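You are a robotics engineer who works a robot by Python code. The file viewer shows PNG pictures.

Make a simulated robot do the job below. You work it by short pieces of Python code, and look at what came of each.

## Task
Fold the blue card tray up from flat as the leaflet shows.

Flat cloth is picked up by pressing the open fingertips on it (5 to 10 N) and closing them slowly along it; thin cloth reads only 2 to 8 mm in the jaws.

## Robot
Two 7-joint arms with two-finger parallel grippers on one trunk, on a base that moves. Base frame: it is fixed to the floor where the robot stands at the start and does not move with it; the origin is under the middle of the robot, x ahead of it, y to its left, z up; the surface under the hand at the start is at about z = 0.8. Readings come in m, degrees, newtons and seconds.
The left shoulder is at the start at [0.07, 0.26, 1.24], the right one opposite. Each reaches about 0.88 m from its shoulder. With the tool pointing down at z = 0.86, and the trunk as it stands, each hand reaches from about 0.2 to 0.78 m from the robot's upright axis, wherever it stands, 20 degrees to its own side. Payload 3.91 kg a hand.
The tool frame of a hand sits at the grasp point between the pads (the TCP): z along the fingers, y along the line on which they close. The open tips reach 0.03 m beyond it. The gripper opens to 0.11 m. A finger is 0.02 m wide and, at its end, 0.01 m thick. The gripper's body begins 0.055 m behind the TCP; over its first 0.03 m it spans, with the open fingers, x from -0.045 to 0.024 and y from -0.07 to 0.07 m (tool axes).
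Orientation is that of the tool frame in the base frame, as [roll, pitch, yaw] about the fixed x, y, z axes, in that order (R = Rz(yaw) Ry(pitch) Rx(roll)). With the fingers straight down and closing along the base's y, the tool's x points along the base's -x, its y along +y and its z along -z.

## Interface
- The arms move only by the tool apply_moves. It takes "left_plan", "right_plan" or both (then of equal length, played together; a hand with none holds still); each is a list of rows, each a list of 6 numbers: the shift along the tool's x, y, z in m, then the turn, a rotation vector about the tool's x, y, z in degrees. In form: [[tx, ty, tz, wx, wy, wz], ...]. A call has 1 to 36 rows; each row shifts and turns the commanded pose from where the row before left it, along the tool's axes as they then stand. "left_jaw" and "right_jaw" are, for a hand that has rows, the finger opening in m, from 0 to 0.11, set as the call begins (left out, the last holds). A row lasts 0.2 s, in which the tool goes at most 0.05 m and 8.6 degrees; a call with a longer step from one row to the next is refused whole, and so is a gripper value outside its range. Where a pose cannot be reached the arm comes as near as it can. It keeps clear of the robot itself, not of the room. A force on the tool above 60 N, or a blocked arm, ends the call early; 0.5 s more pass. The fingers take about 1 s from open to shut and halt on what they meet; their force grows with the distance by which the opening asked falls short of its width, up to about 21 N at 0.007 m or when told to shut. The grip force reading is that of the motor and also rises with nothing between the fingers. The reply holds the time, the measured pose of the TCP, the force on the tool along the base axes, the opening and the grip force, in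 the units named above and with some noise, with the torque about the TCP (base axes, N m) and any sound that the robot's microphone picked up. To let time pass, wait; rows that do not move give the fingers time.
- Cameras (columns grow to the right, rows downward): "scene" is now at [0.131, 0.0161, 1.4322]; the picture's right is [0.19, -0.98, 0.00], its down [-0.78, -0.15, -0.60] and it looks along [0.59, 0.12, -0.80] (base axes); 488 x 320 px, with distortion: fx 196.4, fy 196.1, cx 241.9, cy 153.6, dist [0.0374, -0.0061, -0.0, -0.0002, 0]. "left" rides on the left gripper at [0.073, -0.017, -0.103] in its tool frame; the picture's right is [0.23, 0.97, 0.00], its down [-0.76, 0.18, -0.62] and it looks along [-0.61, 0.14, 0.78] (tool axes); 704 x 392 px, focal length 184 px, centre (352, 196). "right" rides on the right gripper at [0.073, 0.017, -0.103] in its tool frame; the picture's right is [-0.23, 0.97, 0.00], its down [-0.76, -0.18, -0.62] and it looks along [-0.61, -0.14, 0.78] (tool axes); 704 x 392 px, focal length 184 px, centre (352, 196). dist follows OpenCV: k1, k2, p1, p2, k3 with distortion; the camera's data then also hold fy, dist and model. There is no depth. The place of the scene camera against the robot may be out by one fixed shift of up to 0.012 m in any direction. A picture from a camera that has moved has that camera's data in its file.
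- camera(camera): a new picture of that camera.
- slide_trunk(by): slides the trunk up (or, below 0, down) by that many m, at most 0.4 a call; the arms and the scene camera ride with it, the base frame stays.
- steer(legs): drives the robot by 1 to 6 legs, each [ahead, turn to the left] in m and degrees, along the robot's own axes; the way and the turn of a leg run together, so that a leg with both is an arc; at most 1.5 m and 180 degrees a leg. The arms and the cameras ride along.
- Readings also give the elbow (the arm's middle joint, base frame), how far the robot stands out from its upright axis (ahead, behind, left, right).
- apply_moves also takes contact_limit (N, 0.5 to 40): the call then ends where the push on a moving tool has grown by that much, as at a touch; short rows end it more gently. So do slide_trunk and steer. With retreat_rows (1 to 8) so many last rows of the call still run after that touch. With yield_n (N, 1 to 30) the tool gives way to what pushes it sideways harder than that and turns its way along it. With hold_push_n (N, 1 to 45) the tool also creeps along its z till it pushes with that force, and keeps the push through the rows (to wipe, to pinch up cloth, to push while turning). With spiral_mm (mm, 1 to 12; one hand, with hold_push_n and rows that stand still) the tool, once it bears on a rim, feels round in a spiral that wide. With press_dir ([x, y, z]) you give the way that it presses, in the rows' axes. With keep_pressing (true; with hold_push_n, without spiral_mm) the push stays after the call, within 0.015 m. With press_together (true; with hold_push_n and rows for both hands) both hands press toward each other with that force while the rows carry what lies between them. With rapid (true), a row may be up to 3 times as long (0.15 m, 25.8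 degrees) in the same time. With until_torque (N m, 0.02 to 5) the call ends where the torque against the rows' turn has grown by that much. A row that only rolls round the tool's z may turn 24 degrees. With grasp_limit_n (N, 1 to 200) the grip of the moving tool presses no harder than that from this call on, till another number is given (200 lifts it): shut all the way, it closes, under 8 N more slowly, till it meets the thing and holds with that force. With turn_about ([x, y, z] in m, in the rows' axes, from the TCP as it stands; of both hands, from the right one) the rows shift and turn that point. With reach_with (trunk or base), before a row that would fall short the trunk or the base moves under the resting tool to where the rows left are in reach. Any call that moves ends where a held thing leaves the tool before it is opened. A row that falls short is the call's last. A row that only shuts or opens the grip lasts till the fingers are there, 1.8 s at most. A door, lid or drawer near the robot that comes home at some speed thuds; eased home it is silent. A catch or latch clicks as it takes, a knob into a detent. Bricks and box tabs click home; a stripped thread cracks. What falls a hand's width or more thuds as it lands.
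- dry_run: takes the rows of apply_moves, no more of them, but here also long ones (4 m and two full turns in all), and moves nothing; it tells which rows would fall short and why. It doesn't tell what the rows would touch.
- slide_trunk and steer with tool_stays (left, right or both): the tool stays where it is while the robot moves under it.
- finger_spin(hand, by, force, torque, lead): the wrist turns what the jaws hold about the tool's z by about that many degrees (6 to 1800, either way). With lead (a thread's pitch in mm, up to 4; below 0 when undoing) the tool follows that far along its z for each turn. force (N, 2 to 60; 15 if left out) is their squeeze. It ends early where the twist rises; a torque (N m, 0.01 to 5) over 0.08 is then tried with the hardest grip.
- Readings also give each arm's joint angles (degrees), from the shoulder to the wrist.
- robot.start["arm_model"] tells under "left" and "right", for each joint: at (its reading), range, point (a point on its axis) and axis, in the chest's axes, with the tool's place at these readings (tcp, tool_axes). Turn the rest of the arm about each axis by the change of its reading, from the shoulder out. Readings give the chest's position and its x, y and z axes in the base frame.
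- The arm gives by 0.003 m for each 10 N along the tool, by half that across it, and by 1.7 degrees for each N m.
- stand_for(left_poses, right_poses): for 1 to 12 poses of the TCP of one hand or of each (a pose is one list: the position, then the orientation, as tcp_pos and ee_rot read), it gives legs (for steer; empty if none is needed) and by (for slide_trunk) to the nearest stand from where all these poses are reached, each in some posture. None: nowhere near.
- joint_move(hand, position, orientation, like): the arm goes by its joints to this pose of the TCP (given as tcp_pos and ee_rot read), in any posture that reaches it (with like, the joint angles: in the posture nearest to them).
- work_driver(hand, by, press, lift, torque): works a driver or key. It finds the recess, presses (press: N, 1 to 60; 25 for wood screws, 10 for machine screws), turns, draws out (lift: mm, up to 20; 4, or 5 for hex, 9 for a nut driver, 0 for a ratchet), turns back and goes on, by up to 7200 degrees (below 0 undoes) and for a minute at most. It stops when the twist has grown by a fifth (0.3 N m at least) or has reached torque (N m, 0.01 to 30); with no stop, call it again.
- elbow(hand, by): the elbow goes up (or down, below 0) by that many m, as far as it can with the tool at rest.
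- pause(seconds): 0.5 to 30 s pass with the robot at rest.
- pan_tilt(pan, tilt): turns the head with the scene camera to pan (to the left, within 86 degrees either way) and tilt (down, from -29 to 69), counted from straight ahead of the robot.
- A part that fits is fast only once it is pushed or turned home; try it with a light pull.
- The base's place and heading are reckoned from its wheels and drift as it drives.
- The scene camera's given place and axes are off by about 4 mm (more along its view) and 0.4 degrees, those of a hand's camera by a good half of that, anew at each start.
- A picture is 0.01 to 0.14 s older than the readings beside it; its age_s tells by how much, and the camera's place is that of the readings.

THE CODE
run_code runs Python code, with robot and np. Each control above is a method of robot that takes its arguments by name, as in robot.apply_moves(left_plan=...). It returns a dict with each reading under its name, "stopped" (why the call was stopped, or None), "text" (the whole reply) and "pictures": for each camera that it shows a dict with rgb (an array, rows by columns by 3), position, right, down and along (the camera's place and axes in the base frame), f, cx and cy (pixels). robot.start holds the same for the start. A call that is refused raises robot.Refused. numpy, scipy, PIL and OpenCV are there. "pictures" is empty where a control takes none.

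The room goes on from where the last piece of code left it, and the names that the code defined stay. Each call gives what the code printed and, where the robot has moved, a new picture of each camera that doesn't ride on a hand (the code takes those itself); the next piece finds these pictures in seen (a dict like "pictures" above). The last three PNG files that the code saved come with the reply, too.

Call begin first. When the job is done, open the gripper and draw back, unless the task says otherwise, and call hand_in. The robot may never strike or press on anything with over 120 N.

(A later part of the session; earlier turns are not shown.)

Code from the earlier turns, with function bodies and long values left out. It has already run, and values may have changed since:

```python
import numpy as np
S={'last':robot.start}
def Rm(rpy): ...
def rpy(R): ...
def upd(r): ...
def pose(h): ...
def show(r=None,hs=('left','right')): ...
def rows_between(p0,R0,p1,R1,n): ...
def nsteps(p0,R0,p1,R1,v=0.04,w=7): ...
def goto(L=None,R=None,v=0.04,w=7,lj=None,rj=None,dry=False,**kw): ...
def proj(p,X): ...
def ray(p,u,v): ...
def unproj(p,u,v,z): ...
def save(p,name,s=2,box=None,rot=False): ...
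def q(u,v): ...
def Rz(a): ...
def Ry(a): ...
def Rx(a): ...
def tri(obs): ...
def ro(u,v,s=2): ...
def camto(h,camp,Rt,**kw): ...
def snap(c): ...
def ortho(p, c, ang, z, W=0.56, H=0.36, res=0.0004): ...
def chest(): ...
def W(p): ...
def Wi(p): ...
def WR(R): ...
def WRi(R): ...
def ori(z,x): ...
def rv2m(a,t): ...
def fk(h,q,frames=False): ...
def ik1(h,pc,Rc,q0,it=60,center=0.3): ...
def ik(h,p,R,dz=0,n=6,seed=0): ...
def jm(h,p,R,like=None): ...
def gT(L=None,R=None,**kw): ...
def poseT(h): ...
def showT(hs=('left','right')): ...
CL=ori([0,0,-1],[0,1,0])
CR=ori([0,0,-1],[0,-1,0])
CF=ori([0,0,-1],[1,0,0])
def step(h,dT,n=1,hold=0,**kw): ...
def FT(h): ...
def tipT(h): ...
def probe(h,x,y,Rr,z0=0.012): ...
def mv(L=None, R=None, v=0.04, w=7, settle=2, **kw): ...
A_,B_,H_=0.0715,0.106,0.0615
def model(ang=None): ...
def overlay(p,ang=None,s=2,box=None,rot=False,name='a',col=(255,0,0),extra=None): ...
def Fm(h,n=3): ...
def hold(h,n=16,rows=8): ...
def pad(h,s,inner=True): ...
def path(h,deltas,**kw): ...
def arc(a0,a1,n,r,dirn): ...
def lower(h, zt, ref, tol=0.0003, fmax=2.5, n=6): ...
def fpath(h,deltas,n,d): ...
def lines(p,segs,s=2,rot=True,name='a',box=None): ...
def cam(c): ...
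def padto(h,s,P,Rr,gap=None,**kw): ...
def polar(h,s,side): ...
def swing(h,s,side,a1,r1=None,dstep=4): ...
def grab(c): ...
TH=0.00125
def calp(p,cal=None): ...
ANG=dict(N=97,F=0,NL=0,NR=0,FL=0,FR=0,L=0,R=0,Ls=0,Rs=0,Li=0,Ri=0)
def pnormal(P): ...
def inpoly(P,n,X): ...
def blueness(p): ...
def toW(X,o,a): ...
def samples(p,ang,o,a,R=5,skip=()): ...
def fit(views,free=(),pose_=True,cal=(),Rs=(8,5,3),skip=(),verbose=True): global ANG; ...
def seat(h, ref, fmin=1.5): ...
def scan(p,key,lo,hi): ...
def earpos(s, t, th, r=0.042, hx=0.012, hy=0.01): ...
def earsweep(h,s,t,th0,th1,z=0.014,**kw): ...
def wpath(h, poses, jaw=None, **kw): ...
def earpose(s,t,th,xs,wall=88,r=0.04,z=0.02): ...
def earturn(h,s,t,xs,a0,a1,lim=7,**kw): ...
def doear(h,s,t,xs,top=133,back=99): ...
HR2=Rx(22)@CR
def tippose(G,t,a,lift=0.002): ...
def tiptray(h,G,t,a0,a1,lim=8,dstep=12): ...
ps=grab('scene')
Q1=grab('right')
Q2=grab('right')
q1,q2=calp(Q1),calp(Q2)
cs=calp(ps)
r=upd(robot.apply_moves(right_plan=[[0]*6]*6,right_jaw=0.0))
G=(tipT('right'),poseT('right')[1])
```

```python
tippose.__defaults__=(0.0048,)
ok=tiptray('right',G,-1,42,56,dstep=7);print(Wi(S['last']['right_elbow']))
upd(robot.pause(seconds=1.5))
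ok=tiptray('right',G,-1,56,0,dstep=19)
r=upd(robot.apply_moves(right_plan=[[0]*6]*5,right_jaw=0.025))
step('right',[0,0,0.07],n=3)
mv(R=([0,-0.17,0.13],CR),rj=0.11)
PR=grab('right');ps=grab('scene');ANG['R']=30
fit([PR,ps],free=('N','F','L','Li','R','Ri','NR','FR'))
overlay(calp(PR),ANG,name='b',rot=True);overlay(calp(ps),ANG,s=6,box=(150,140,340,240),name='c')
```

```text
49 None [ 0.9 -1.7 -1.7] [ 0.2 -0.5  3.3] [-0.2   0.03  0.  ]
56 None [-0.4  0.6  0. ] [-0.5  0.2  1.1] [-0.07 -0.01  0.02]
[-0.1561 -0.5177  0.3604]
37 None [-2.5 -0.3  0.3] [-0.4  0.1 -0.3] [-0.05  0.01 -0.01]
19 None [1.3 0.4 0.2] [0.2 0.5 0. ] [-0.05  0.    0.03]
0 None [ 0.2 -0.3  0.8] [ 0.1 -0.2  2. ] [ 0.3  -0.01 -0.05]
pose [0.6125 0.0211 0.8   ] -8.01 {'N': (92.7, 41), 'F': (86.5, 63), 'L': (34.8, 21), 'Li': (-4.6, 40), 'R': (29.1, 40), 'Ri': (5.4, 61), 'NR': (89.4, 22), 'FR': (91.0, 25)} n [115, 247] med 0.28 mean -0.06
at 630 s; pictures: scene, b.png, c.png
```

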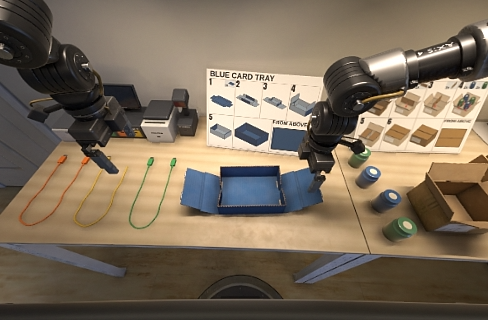

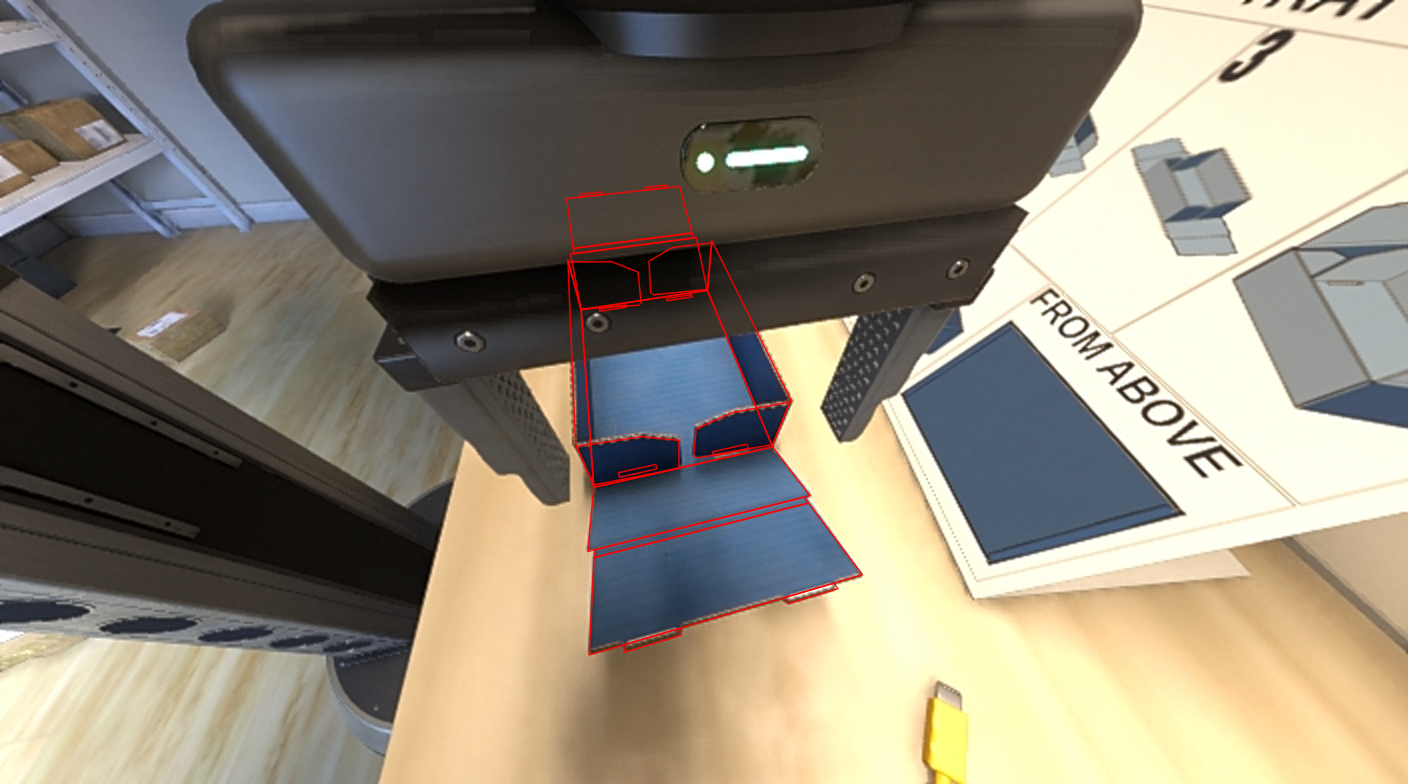

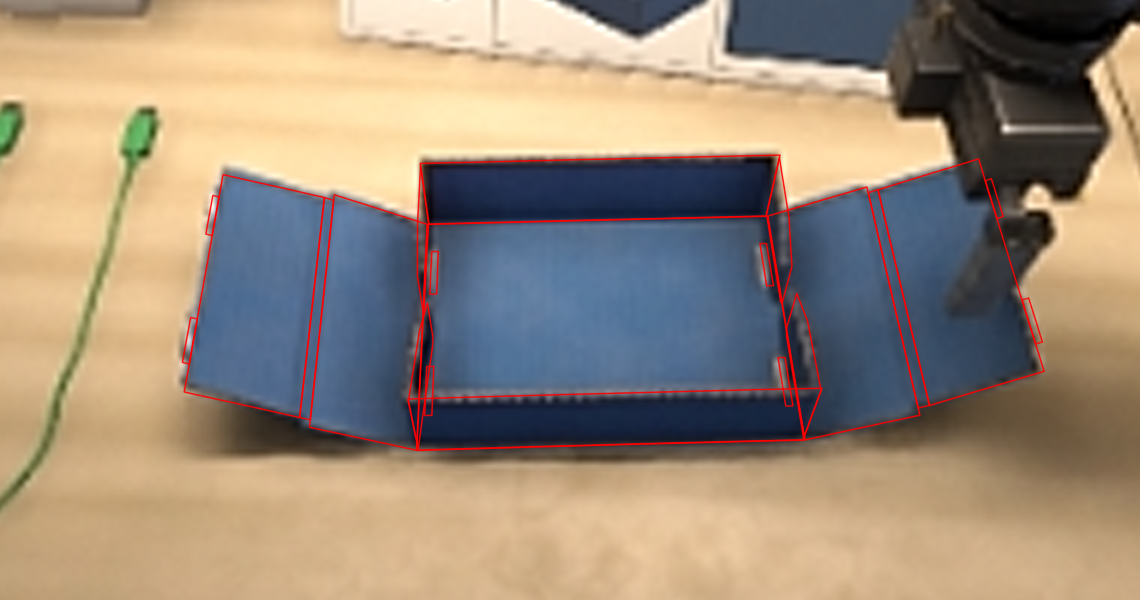

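```python
def dn(t,a):
    a=np.radians(a);return np.array([0,t*np.cos(a),np.sin(a)]),np.array([0,-t*np.sin(a),np.cos(a)])
def endpose(t,a,eps,r=0.056,gap=0.04):
    P=np.array([0,t*B_,TH])+r*dn(t,a)[0];d,n=dn(t,eps)
    return P+gap/2*n,ori(-d,[1,0,0])
mv(R=([0.0,-0.02,0.12],HR2),rj=0.09)
mv(R=([0.0,-0.02,0.016],HR2),v=0.02)
hold('right',20,rows=10);print(Fm('right'),tipT('right')*1000)
mv(L=([0,0.17,0.13],CL));PL=grab('left');ANG.update(L=32,Li=2);fit([PL],free=('N','F','L','Li'))
mv(L=([0,0.26,0.16],CF),lj=0.04)
tp,Rr=endpose(1,17,42)
mv(L=(tp-0.10*Rr[:,2],Rr),dry=True)
mv(L=(tp-0.10*Rr[:,2],Rr));showT(['left']);print(Wi(S['last']['left_elbow']))
PL=grab('left');overlay(calp(PL),ANG,name='a',rot=True)
```

```text
{'left': array([ 0.1, -0.1, -0.1]), 'right': array([-1. , -3. , 19.8])} [  0.3601 -18.8189   6.3239]
pose [0.6149 0.0238 0.8   ] -8.6 {'N': (91.6, 16), 'F': (86.9, 13), 'L': (32.7, 27), 'Li': (1.7, 38)} n [128] med 0.17 mean 0.03
every row is in reach
t 646.1 stopped: None
  left tcp [ -0.6 242.5 118.4] tip [ -0.8 220.3  98.3] z [-0.01 -0.74 -0.67] x [ 1.   -0.   -0.01] F [ 0.   0.5 -0.7] gap 0.0396 q [87, 56, -119, 112, -22, 16, -35]
  ! left_mean force: [0.33, -0.12, -0.36]
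  ! right_mean force: [-0.61, -2.18, 18.91]
[-0.1341  0.5941  0.4242]
at 647 s; pictures: scene, a.png
```

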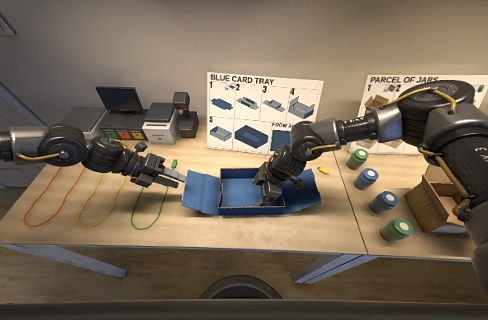

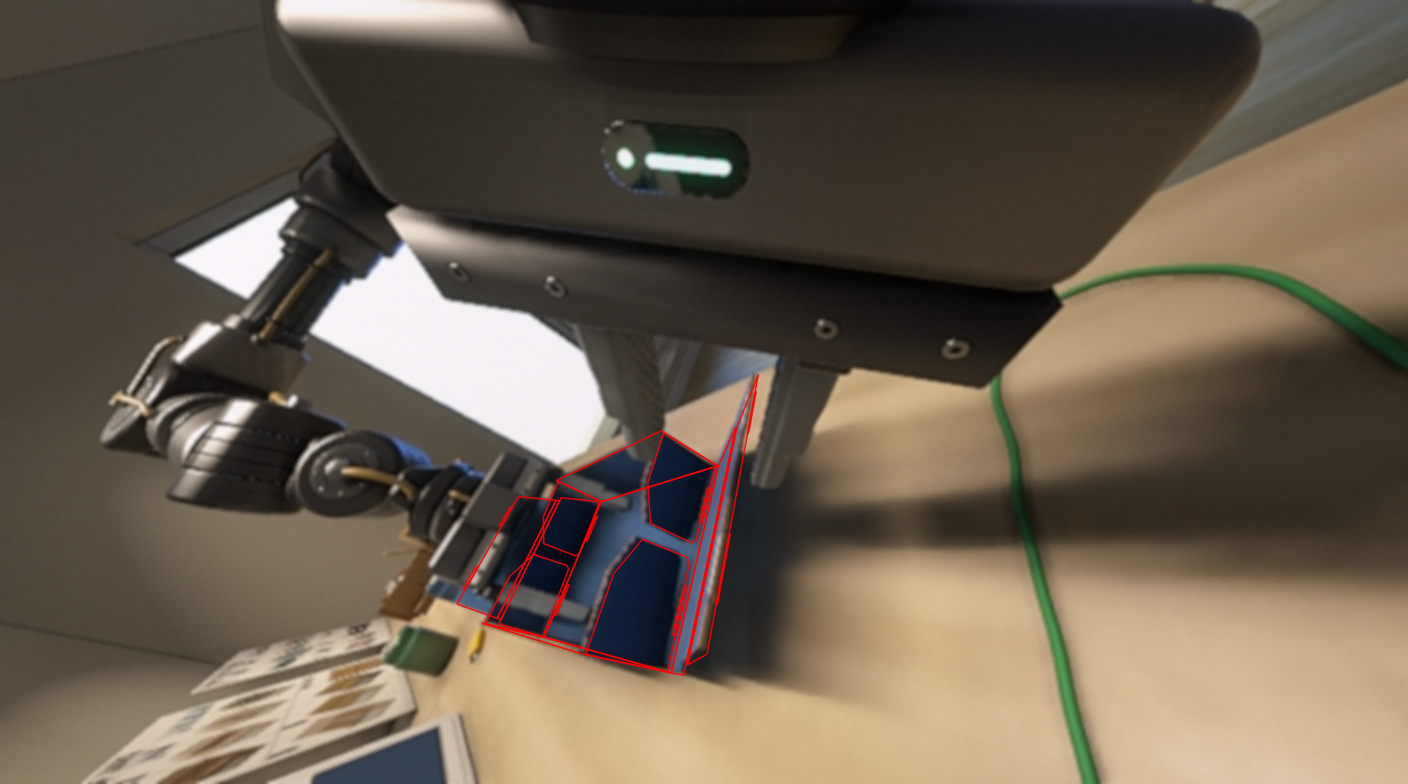

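```python
mv(L=(tp,Rr),v=0.015);print(Fm('left'))
def epsf(a): return np.interp(a,[17,90],[42,76])
def endswing(h,t,A,lim=7,**kw):
    for b0,b1 in zip(A[:-1],A[1:]):
        n=max(1,int(abs(b1-b0)/4))
        r=wpath(h,[endpose(t,b,epsf(b),**kw) for b in np.linspace(b0,b1,n+1)[1:]]);f=Fm(h,3)
        print(round(b1),r['stopped'],np.round((tipT(h)-endpose(t,b1,epsf(b1),**kw)[0])*1000,1),f)
        if np.linalg.norm(f[h])>lim or r['stopped']: return b1
    return b1
a=endswing('left',1,[17,32,47,62,74,82,86])
PL=grab('left');overlay(calp(PL),dict(ANG,L=a+2),name='a',rot=True)
ps=grab('scene');save(ps,'b',6,(150,120,340,240))
```

```text
{'left': array([-0.1,  0.1,  0. ]), 'right': array([-0.5, -2. , 18.8])}
32 None [ 0.5 -0.7 -1.2] {'left': array([-0.2,  0.5, -0.2]), 'right': array([-0.7, -2.2, 18.7])}
47 None [-0.2  0.6  1.4] {'left': array([ 0.2,  0.7, -0.2]), 'right': array([-0.7, -2.2, 18.8])}
62 None [-0.4 -0.2 -0.2] {'left': array([-0.4,  1.2, -1. ]), 'right': array([-0.6, -2.3, 19. ])}
74 None [-1.4 -0.   0.7] {'left': array([ 0.6,  2.1, -1. ]), 'right': array([-0.7, -2.3, 18.8])}
82 None [ 1.1  0.9 -0.9] {'left': array([0.2, 1.7, 0.6]), 'right': array([-0.4, -2.1, 18.9])}
86 None [ 1.1 -1.3 -0.2] {'left': array([-0.1,  1. , -0.6]), 'right': array([-0.5, -2.8, 18.8])}
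at 661 s; pictures: scene, a.png, b.png
```

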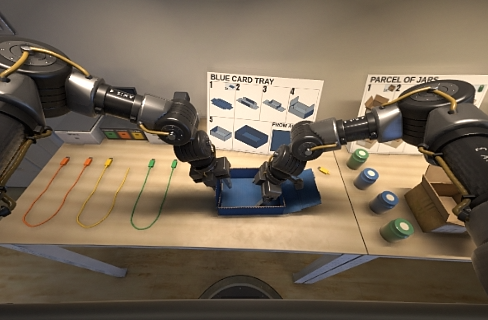

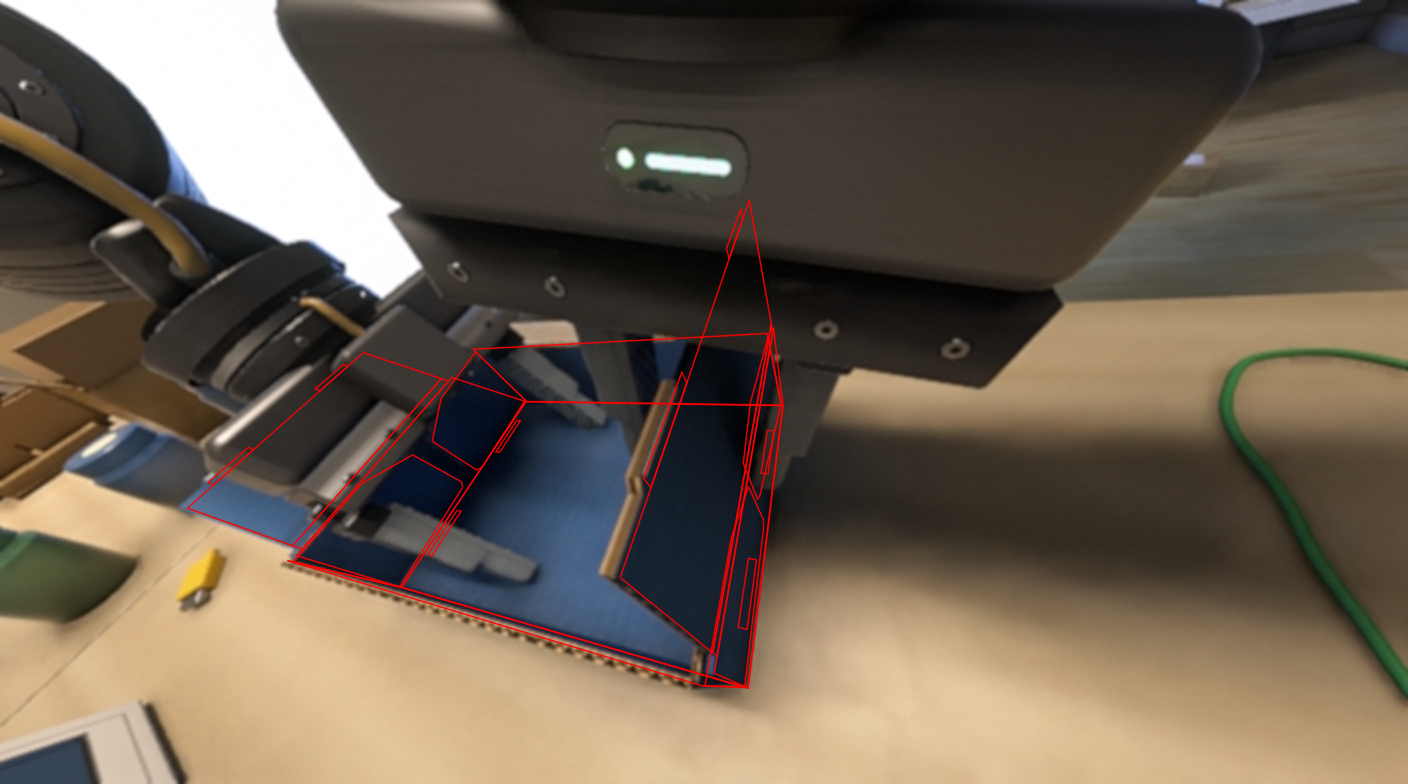

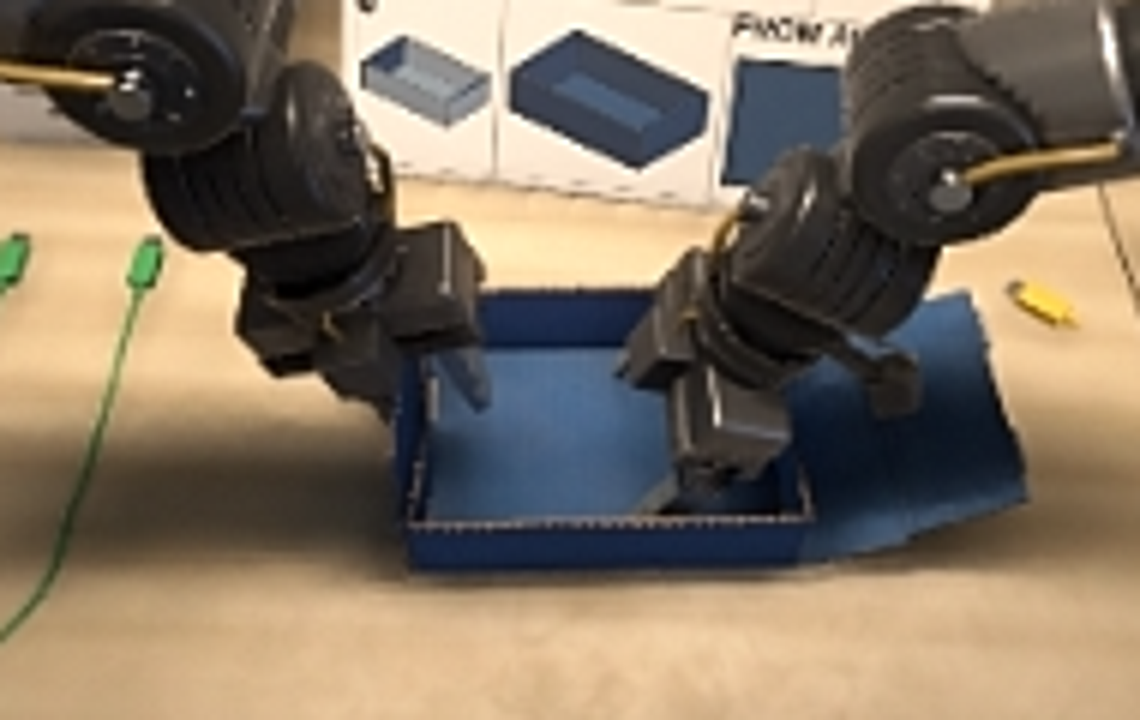

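```python
a=endswing('left',1,[86,88,90,91.5,93],lim=4)
PL=grab('left');overlay(calp(PL),dict(ANG,L=a+1.5),name='a',rot=True)
upd(robot.pause(seconds=8));print(Fm('left'))
```

```text
88 None [-0.1  1.2  2. ] {'left': array([ 0.2,  0.9, -0.5]), 'right': array([-0.6, -2.4, 19.2])}
90 None [-0.4  0.9 -0.2] {'left': array([-0.1,  5.8,  3.6]), 'right': array([ 0.2, -2.8, 18.8])}
{'left': array([-0.1,  5.8,  3.5]), 'right': array([-0. , -2.9, 18.3])}
at 673 s; pictures: scene, a.png
```

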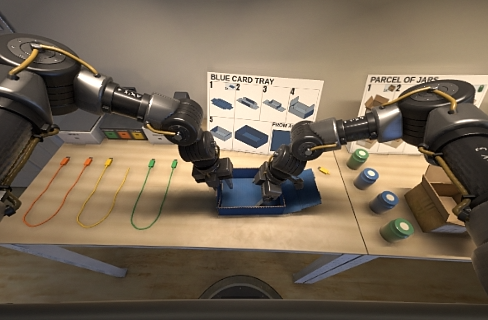

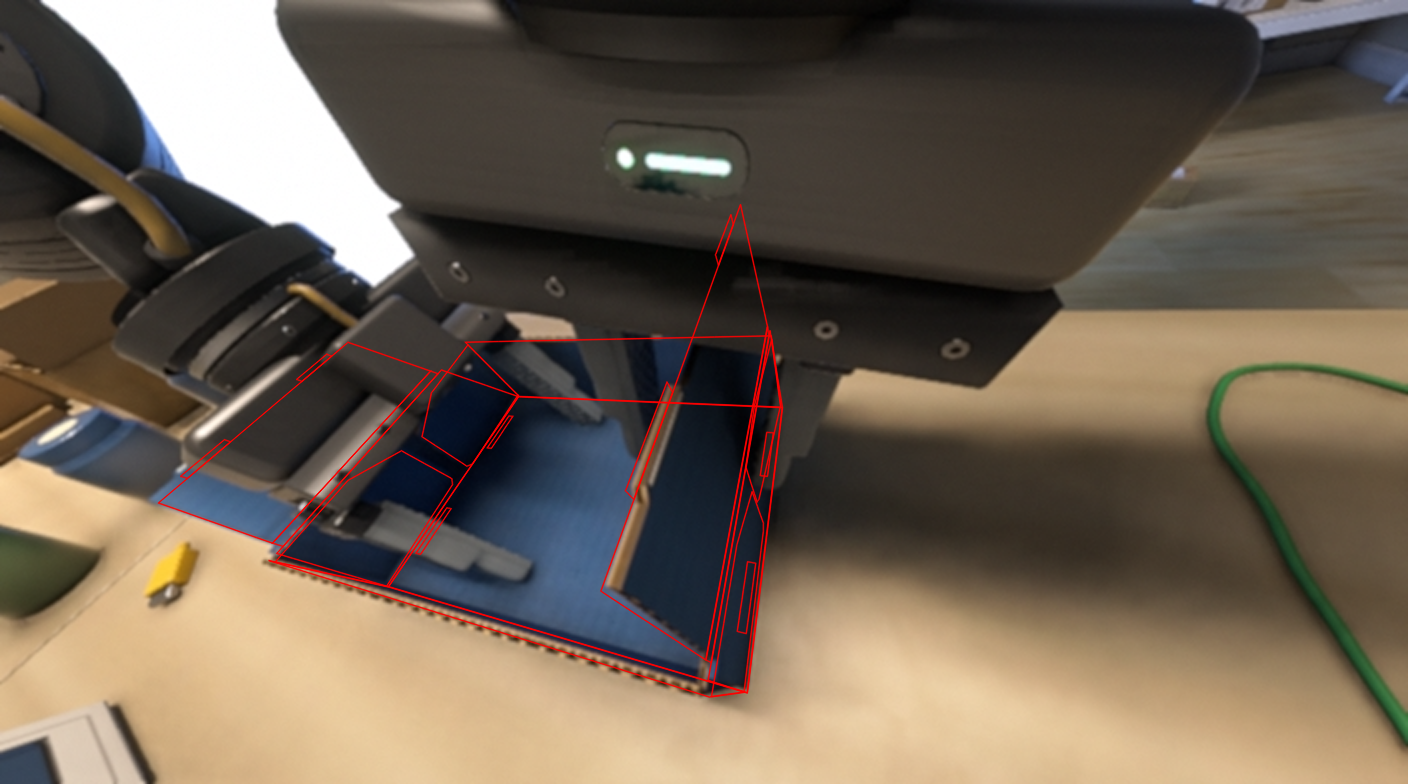

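```python
wpath('left',[endpose(1,a,e) for a,e in ((86,75),(82,74),(78,73),(74,72))]);print(Fm('left'))
upd(robot.apply_moves(left_plan=[[0]*6]*4,left_jaw=0.08));print(Fm('left'))
PL=grab('left');save(PL,'a',2,rot=True)
p_,R_=poseT('left');step('left',-R_[:,2]*0.10,n=5)
mv(L=([0,0.2,0.17],CL),lj=0.11);PL=grab('left');ps=grab('scene');ANG.update(L=70,Li=3)
overlay(calp(PL),ANG,name='b',rot=True);overlay(calp(ps),ANG,s=6,box=(150,120,340,240),name='c')
```

```text
{'left': array([ 0.2,  0.7, -0.2]), 'right': array([-0.2, -2.5, 19.6])}
{'left': array([ 0.3, -0.4,  0.2]), 'right': array([-0.2, -2.7, 19.4])}
at 684 s; pictures: scene, a.png, b.png, c.png
```

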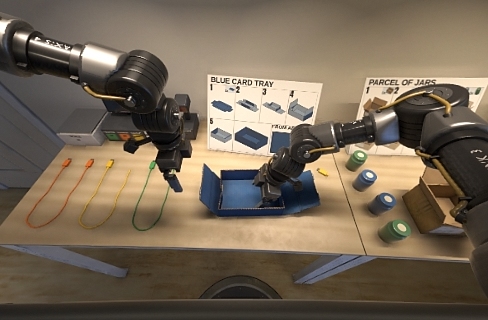

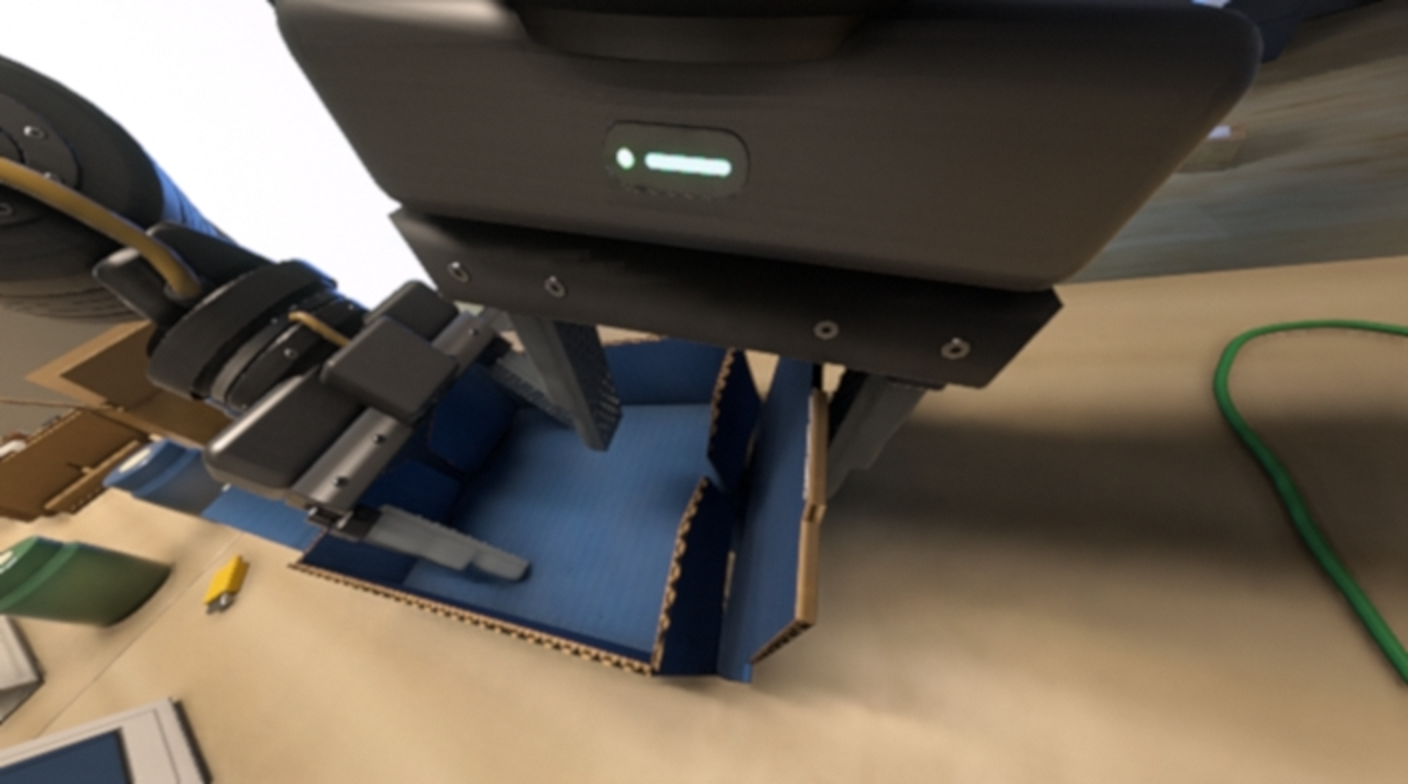

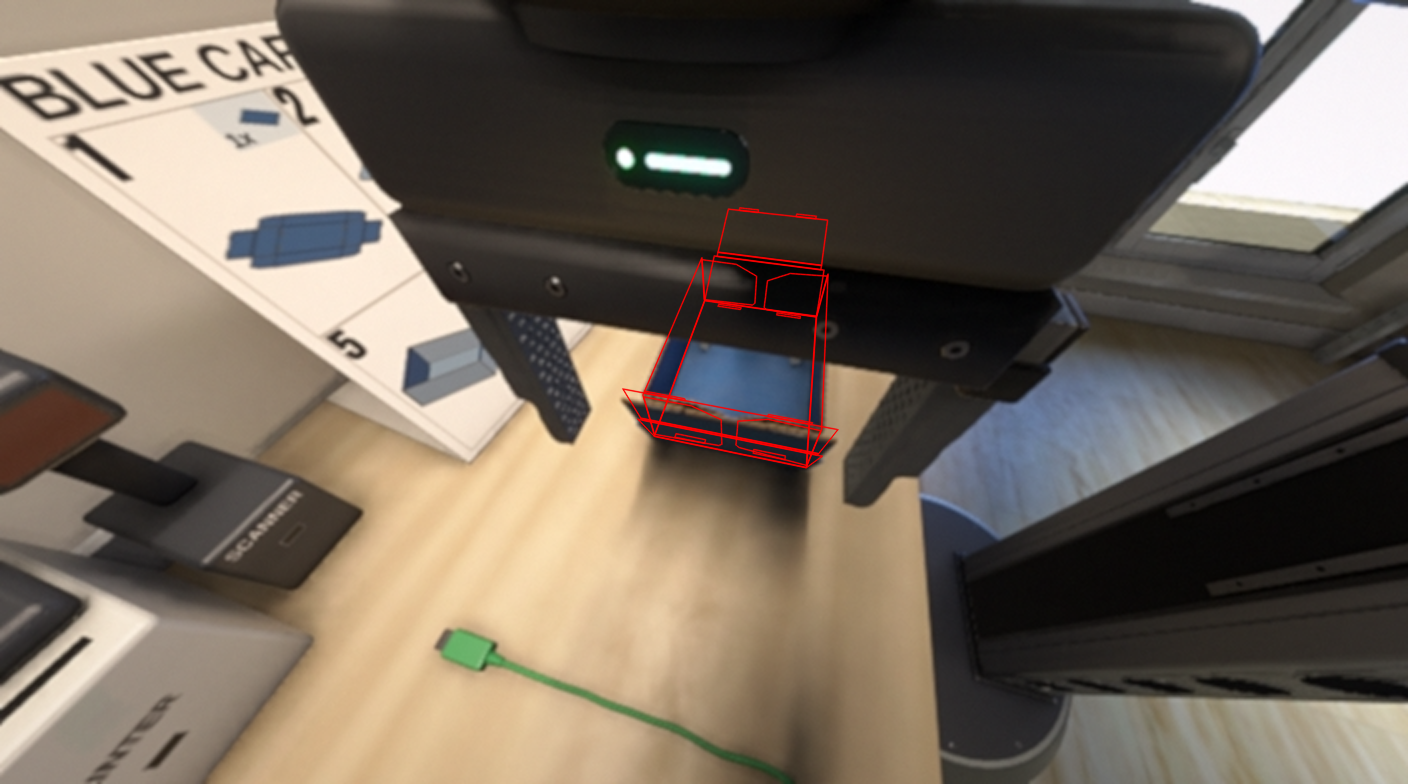

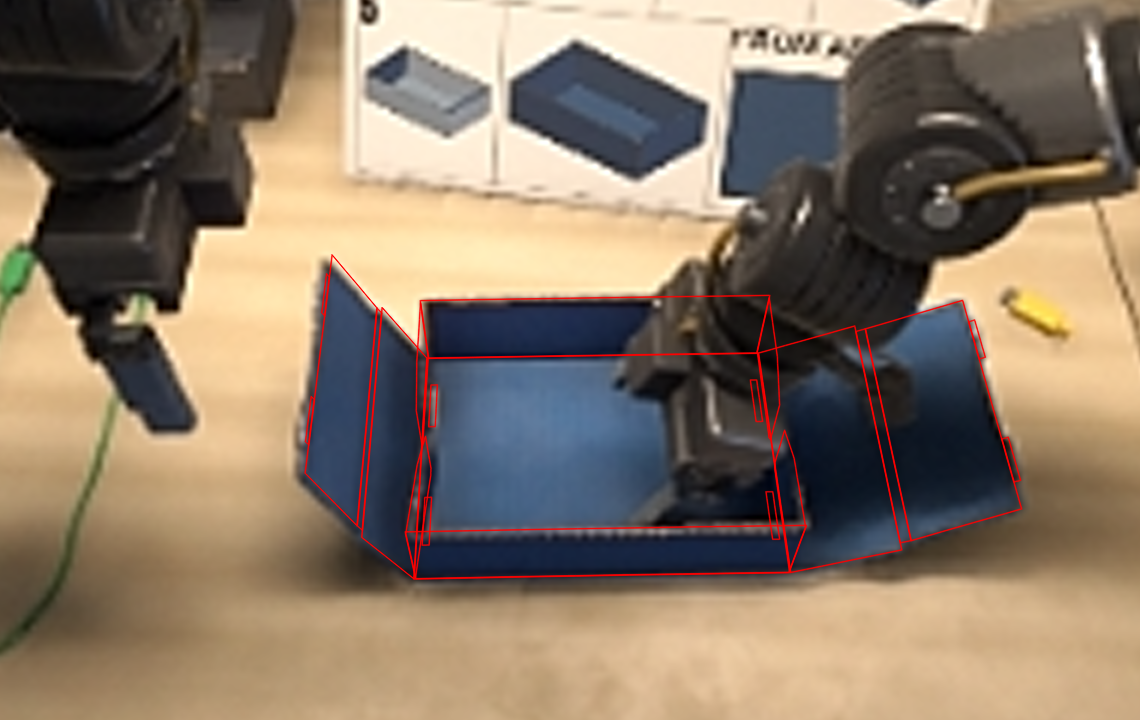

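```python
ANG.update(L=68,Li=1)
step('right',[0,0,0.03],n=3)
mv(R=([0.0,-0.03,0.12],HR2));mv(R=([0.0,-0.17,0.14],CR),rj=0.11)
mv(L=([0.0,0.025,0.16],CL),lj=0.09);mv(L=([0.0,0.025,0.012],CL),v=0.02)
hold('left',20,rows=10);print(Fm('left'),tipT('left')*1000)
PR=grab('right');fit([PR],free=('N','F','R','Ri','NR','FR'))
LF3=Rx(20)@CR
padto('right',-1,[0.088,-0.075,0.09],LF3,gap=0.04)
padto('right',-1,[0.086,-0.075,0.052],LF3,v=0.01);showT()
for a in (85,88,90,91.5):
    f=swing('right',-1,1,a,0.052)
    if f['right'][0]>2.5:break
upd(robot.pause(seconds=2))
swing('right',-1,1,76,0.052);step('right',[0,0,0.05],n=2)
mv(R=([0.0,-0.17,0.14],CR),rj=0.11)
PR=grab('right');fit([PR],free=('N','F','R','Ri','NR','FR'));overlay(calp(PR),ANG,name='a',rot=True)
```

```text
{'left': array([ 0.6,  2.2, 18.5]), 'right': array([-0.4,  0.5,  0.2])} [ 2.4311 23.6957  2.3   ]
pose [0.6136 0.0177 0.8   ] -8.43 {'N': (92.7, 0), 'F': (87.8, 16), 'R': (28.5, 22), 'Ri': (7.7, 36), 'NR': (90.0, 18), 'FR': (92.3, 20)} n [115] med 0.24 mean 0.09
t 702.0 stopped: None
  left tcp [ 2.8 29.8 32.3] tip [ 2.8 29.8  2.3] z [ 0.  0. -1.] x [0. 1. 0.] F [-1.   2.6 18. ] gap 0.0897 q [88, -6, -121, 89, -59, -1, 96]
  right tcp [ 67.1 -86.1  81.1] tip [ 67.  -75.8  52.9] z [-0.    0.34 -0.94] x [ 0.   -0.94 -0.34] F [ 0.  -0.2 -0.6] gap 0.0404 q [89, 26, -114, 97, -47, 4, 69]
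  ! left_mean force: [-0.46, 1.57, 18.29]
  ! right_mean force: [-0.08, -0.38, 0.22]
None [ 0.0533 83.5683] {'left': array([-0.6,  1.8, 17.9]), 'right': array([0.2, 0. , 0.3])} []
None [ 0.0506 87.4668] {'left': array([-0.3,  1.7, 17.7]), 'right': array([0.5, 0.3, 0.3])} []
None [ 0.0528 91.0899] {'left': array([-0.8,  1.5, 18. ]), 'right': array([ 0.4, -0.1, -0.6])} []
None [ 0.0513 91.4813] {'left': array([-0.8,  1.7, 18. ]), 'right': array([ 2.4, -0.5,  1.7])} []
None [ 0.0504 77.1956] {'left': array([-0.4,  1.5, 17.9]), 'right': array([0. , 0.1, 0.2])} []
pose [0.6133 0.0198 0.8   ] -8.34 {'N': (92.2, 0), 'F': (92.3, 16), 'R': (30.6, 17), 'Ri': (2.5, 36), 'NR': (90.0, 18), 'FR': (91.6, 17)} n [107] med 0.12 mean 0.03
at 715 s; pictures: scene, a.png
```

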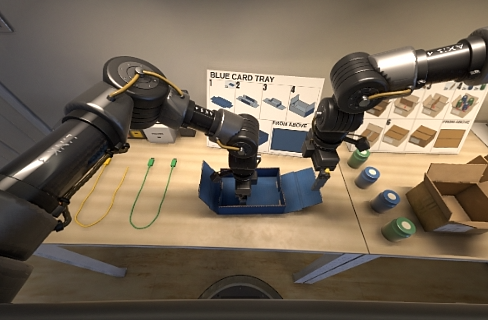

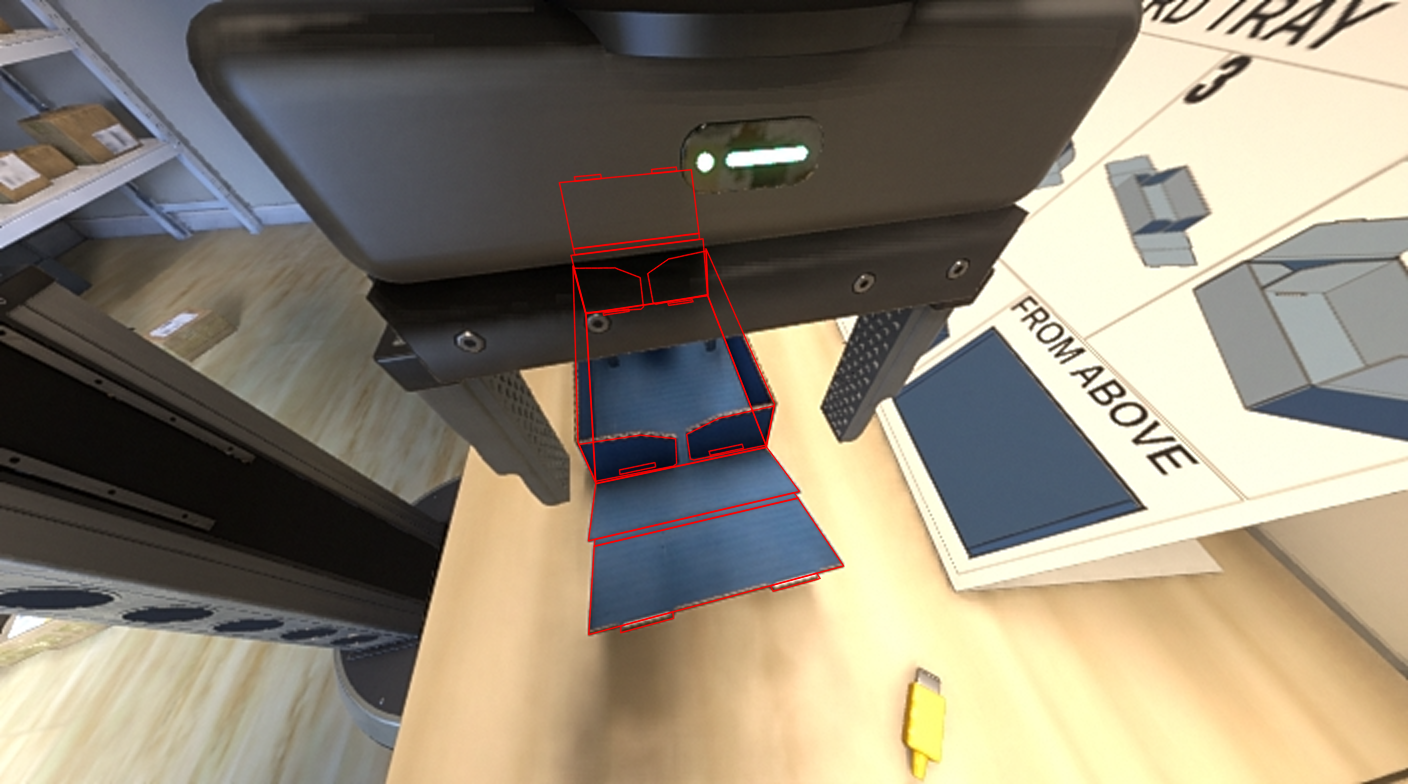

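```python
mv(R=([0,-0.25,0.16],CF),rj=0.04)
tp,Rr=endpose(-1,16,42)
mv(R=(tp-0.095*Rr[:,2],Rr));showT(['right']);print(Wi(S['last']['right_elbow']))
PR=grab('right');overlay(calp(PR),ANG,name='a',rot=True)
```

```text
t 720.9 stopped: None
  right tcp [   0.5 -240.6  115.6] tip [   0.4 -218.4   95.5] z [-0.    0.74 -0.67] x [1.   0.01 0.  ] F [ 1.2 -0.4  0.2] gap 0.0396 q [89, 61, -120, 105, -27, 27, -44]
  ! left_mean force: [0.04, 1.34, 18.13]
  ! right_mean force: [-0.06, -0.13, -0.07]
[-0.1836 -0.5368  0.4218]
at 721 s; pictures: scene, a.png
```

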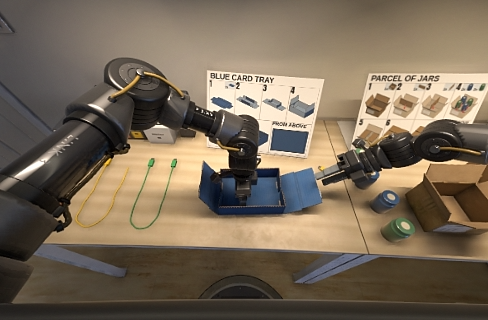

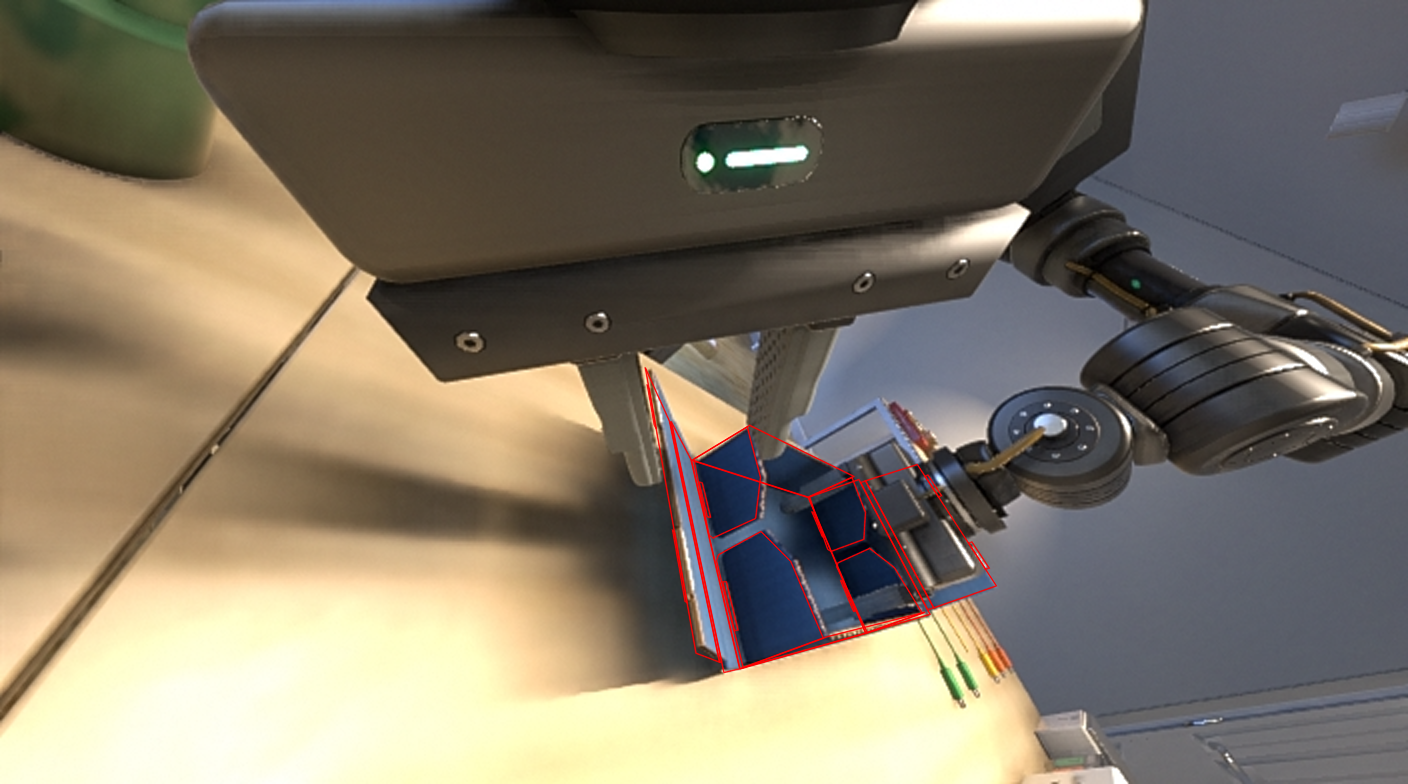

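```python
tp,Rr=endpose(-1,13.5,42)
mv(R=(tp-0.095*Rr[:,2],Rr));mv(R=(tp,Rr),v=0.015);print(Fm('right'))
a=endswing('right',-1,[14,30,46,62,74,82,85])
a=endswing('right',-1,[85,87,88.5,90,91.5],lim=3.5)
PR=grab('right');overlay(calp(PR),dict(ANG,R=90),name='a',rot=True)
upd(robot.pause(seconds=5));print(Fm('right'))
```

```text
{'left': array([ 0.1,  1.6, 18.1]), 'right': array([-0.1, -0.1, -0.2])}
30 None [ 0.1 -0.2 -1.2] {'left': array([-0.1,  1.9, 17.9]), 'right': array([ 0.1, -0.1, -0.1])}
46 None [-0.2  0.4 -0.4] {'left': array([-0.3,  1.5, 18. ]), 'right': array([ 0. , -0.7, -0.5])}
62 None [ 1.9 -1.5  0.4] {'left': array([ 0.3,  1.7, 18. ]), 'right': array([-0.5, -1.6,  0.1])}
74 None [-1.4 -0.  -0.2] {'left': array([-0.5,  1.5, 17.9]), 'right': array([ 0.2, -1.8,  0.3])}
82 None [-0.2  1.1  1.4] {'left': array([ 0.1,  1.6, 17.9]), 'right': array([-0.3, -1.5,  1.2])}
85 None [0.4 0.  1. ] {'left': array([ 0.1,  1.5, 17.9]), 'right': array([-0.1, -1. ,  0.9])}
87 None [-0.6  1.  -0.7] {'left': array([-0.3,  1.9, 18. ]), 'right': array([ 0.9, -1.1,  0.6])}
88 None [0.4 0.6 0.4] {'left': array([ 0.1,  1.7, 17.5]), 'right': array([-0.8, -1.4, -0.3])}
90 None [ 1.4 -1.3 -1.1] {'left': array([ 0.4,  1.5, 18. ]), 'right': array([-0.6, -1.2, -0.3])}
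92 None [ 0.4 -1.9 -0.3] {'left': array([-0.7,  1.7, 18.7]), 'right': array([ 1.9, -4.7, -0.7])}
{'left': array([-0.5,  2.1, 18.6]), 'right': array([ 1.4, -4.6, -1. ])}
at 748 s; pictures: scene, a.png
```

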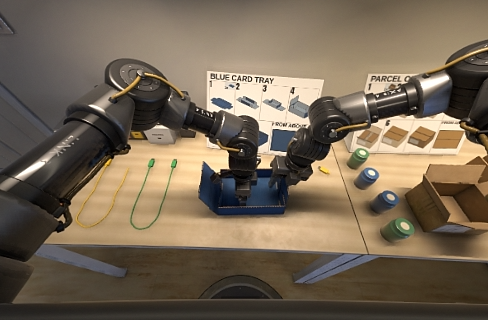

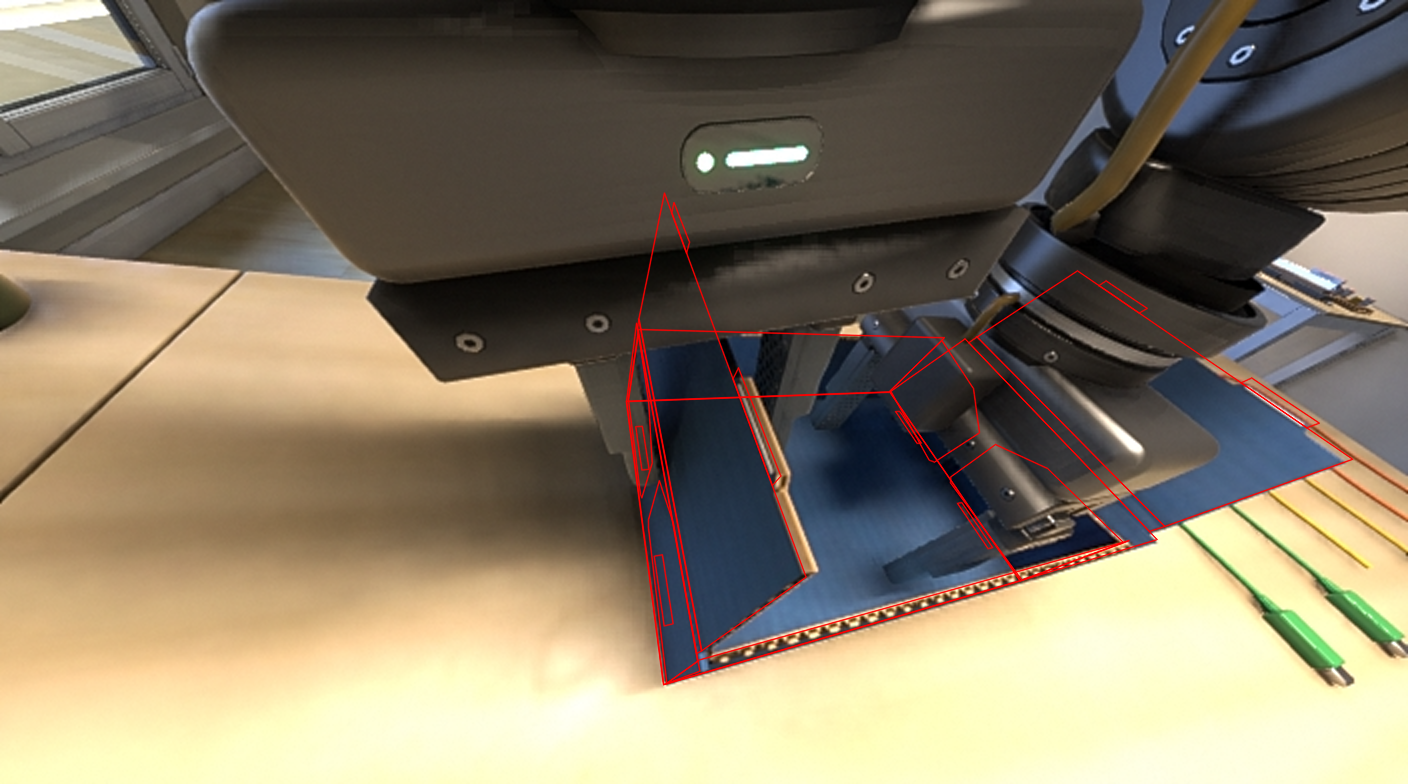

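```python
wpath('right',[endpose(-1,a,e) for a,e in ((87,75),(82,73),(77,71),(72,69),(67,67),(62,66),(60,66))]);print(Fm('right'))
step('left',[0,0,0.02],n=2);mv(L=([0,0.02,0.15],CL))
mv(L=([0,0.16,0.18],CL));mv(L=([0,0.19,0.18],CF),lj=0.04)
tp,Rr=endpose(1,58,66)
mv(L=(tp-0.095*Rr[:,2],Rr));showT()
PL=grab('left');overlay(calp(PL),dict(ANG,R=69),name='a',rot=True)
```

```text
{'left': array([-0.6,  1.8, 18.3]), 'right': array([-0.1, -0. ,  0. ])}
t 761.3 stopped: None
  left tcp [  1.3 168.3 171.2] tip [  1.2 156.  143.8] z [-0.   -0.41 -0.91] x [ 1.  0. -0.] F [-0.6 -0.3 -0.3] gap 0.0393 q [101, 36, -113, 122, -47, 1, -4]
  right tcp [  -0.9 -127.    85. ] tip [  -1.  -114.8   57.6] z [-0.    0.41 -0.91] x [ 1.  0. -0.] F [ 1.  -0.8 -0.4] gap 0.04 q [92, 37, -120, 114, -40, -2, -20]
  ! left_mean force: [-0.01, 0.07, -0.17]
  ! right_mean force: [-0.03, 0.18, 0.11]
at 762 s; pictures: scene, a.png
```

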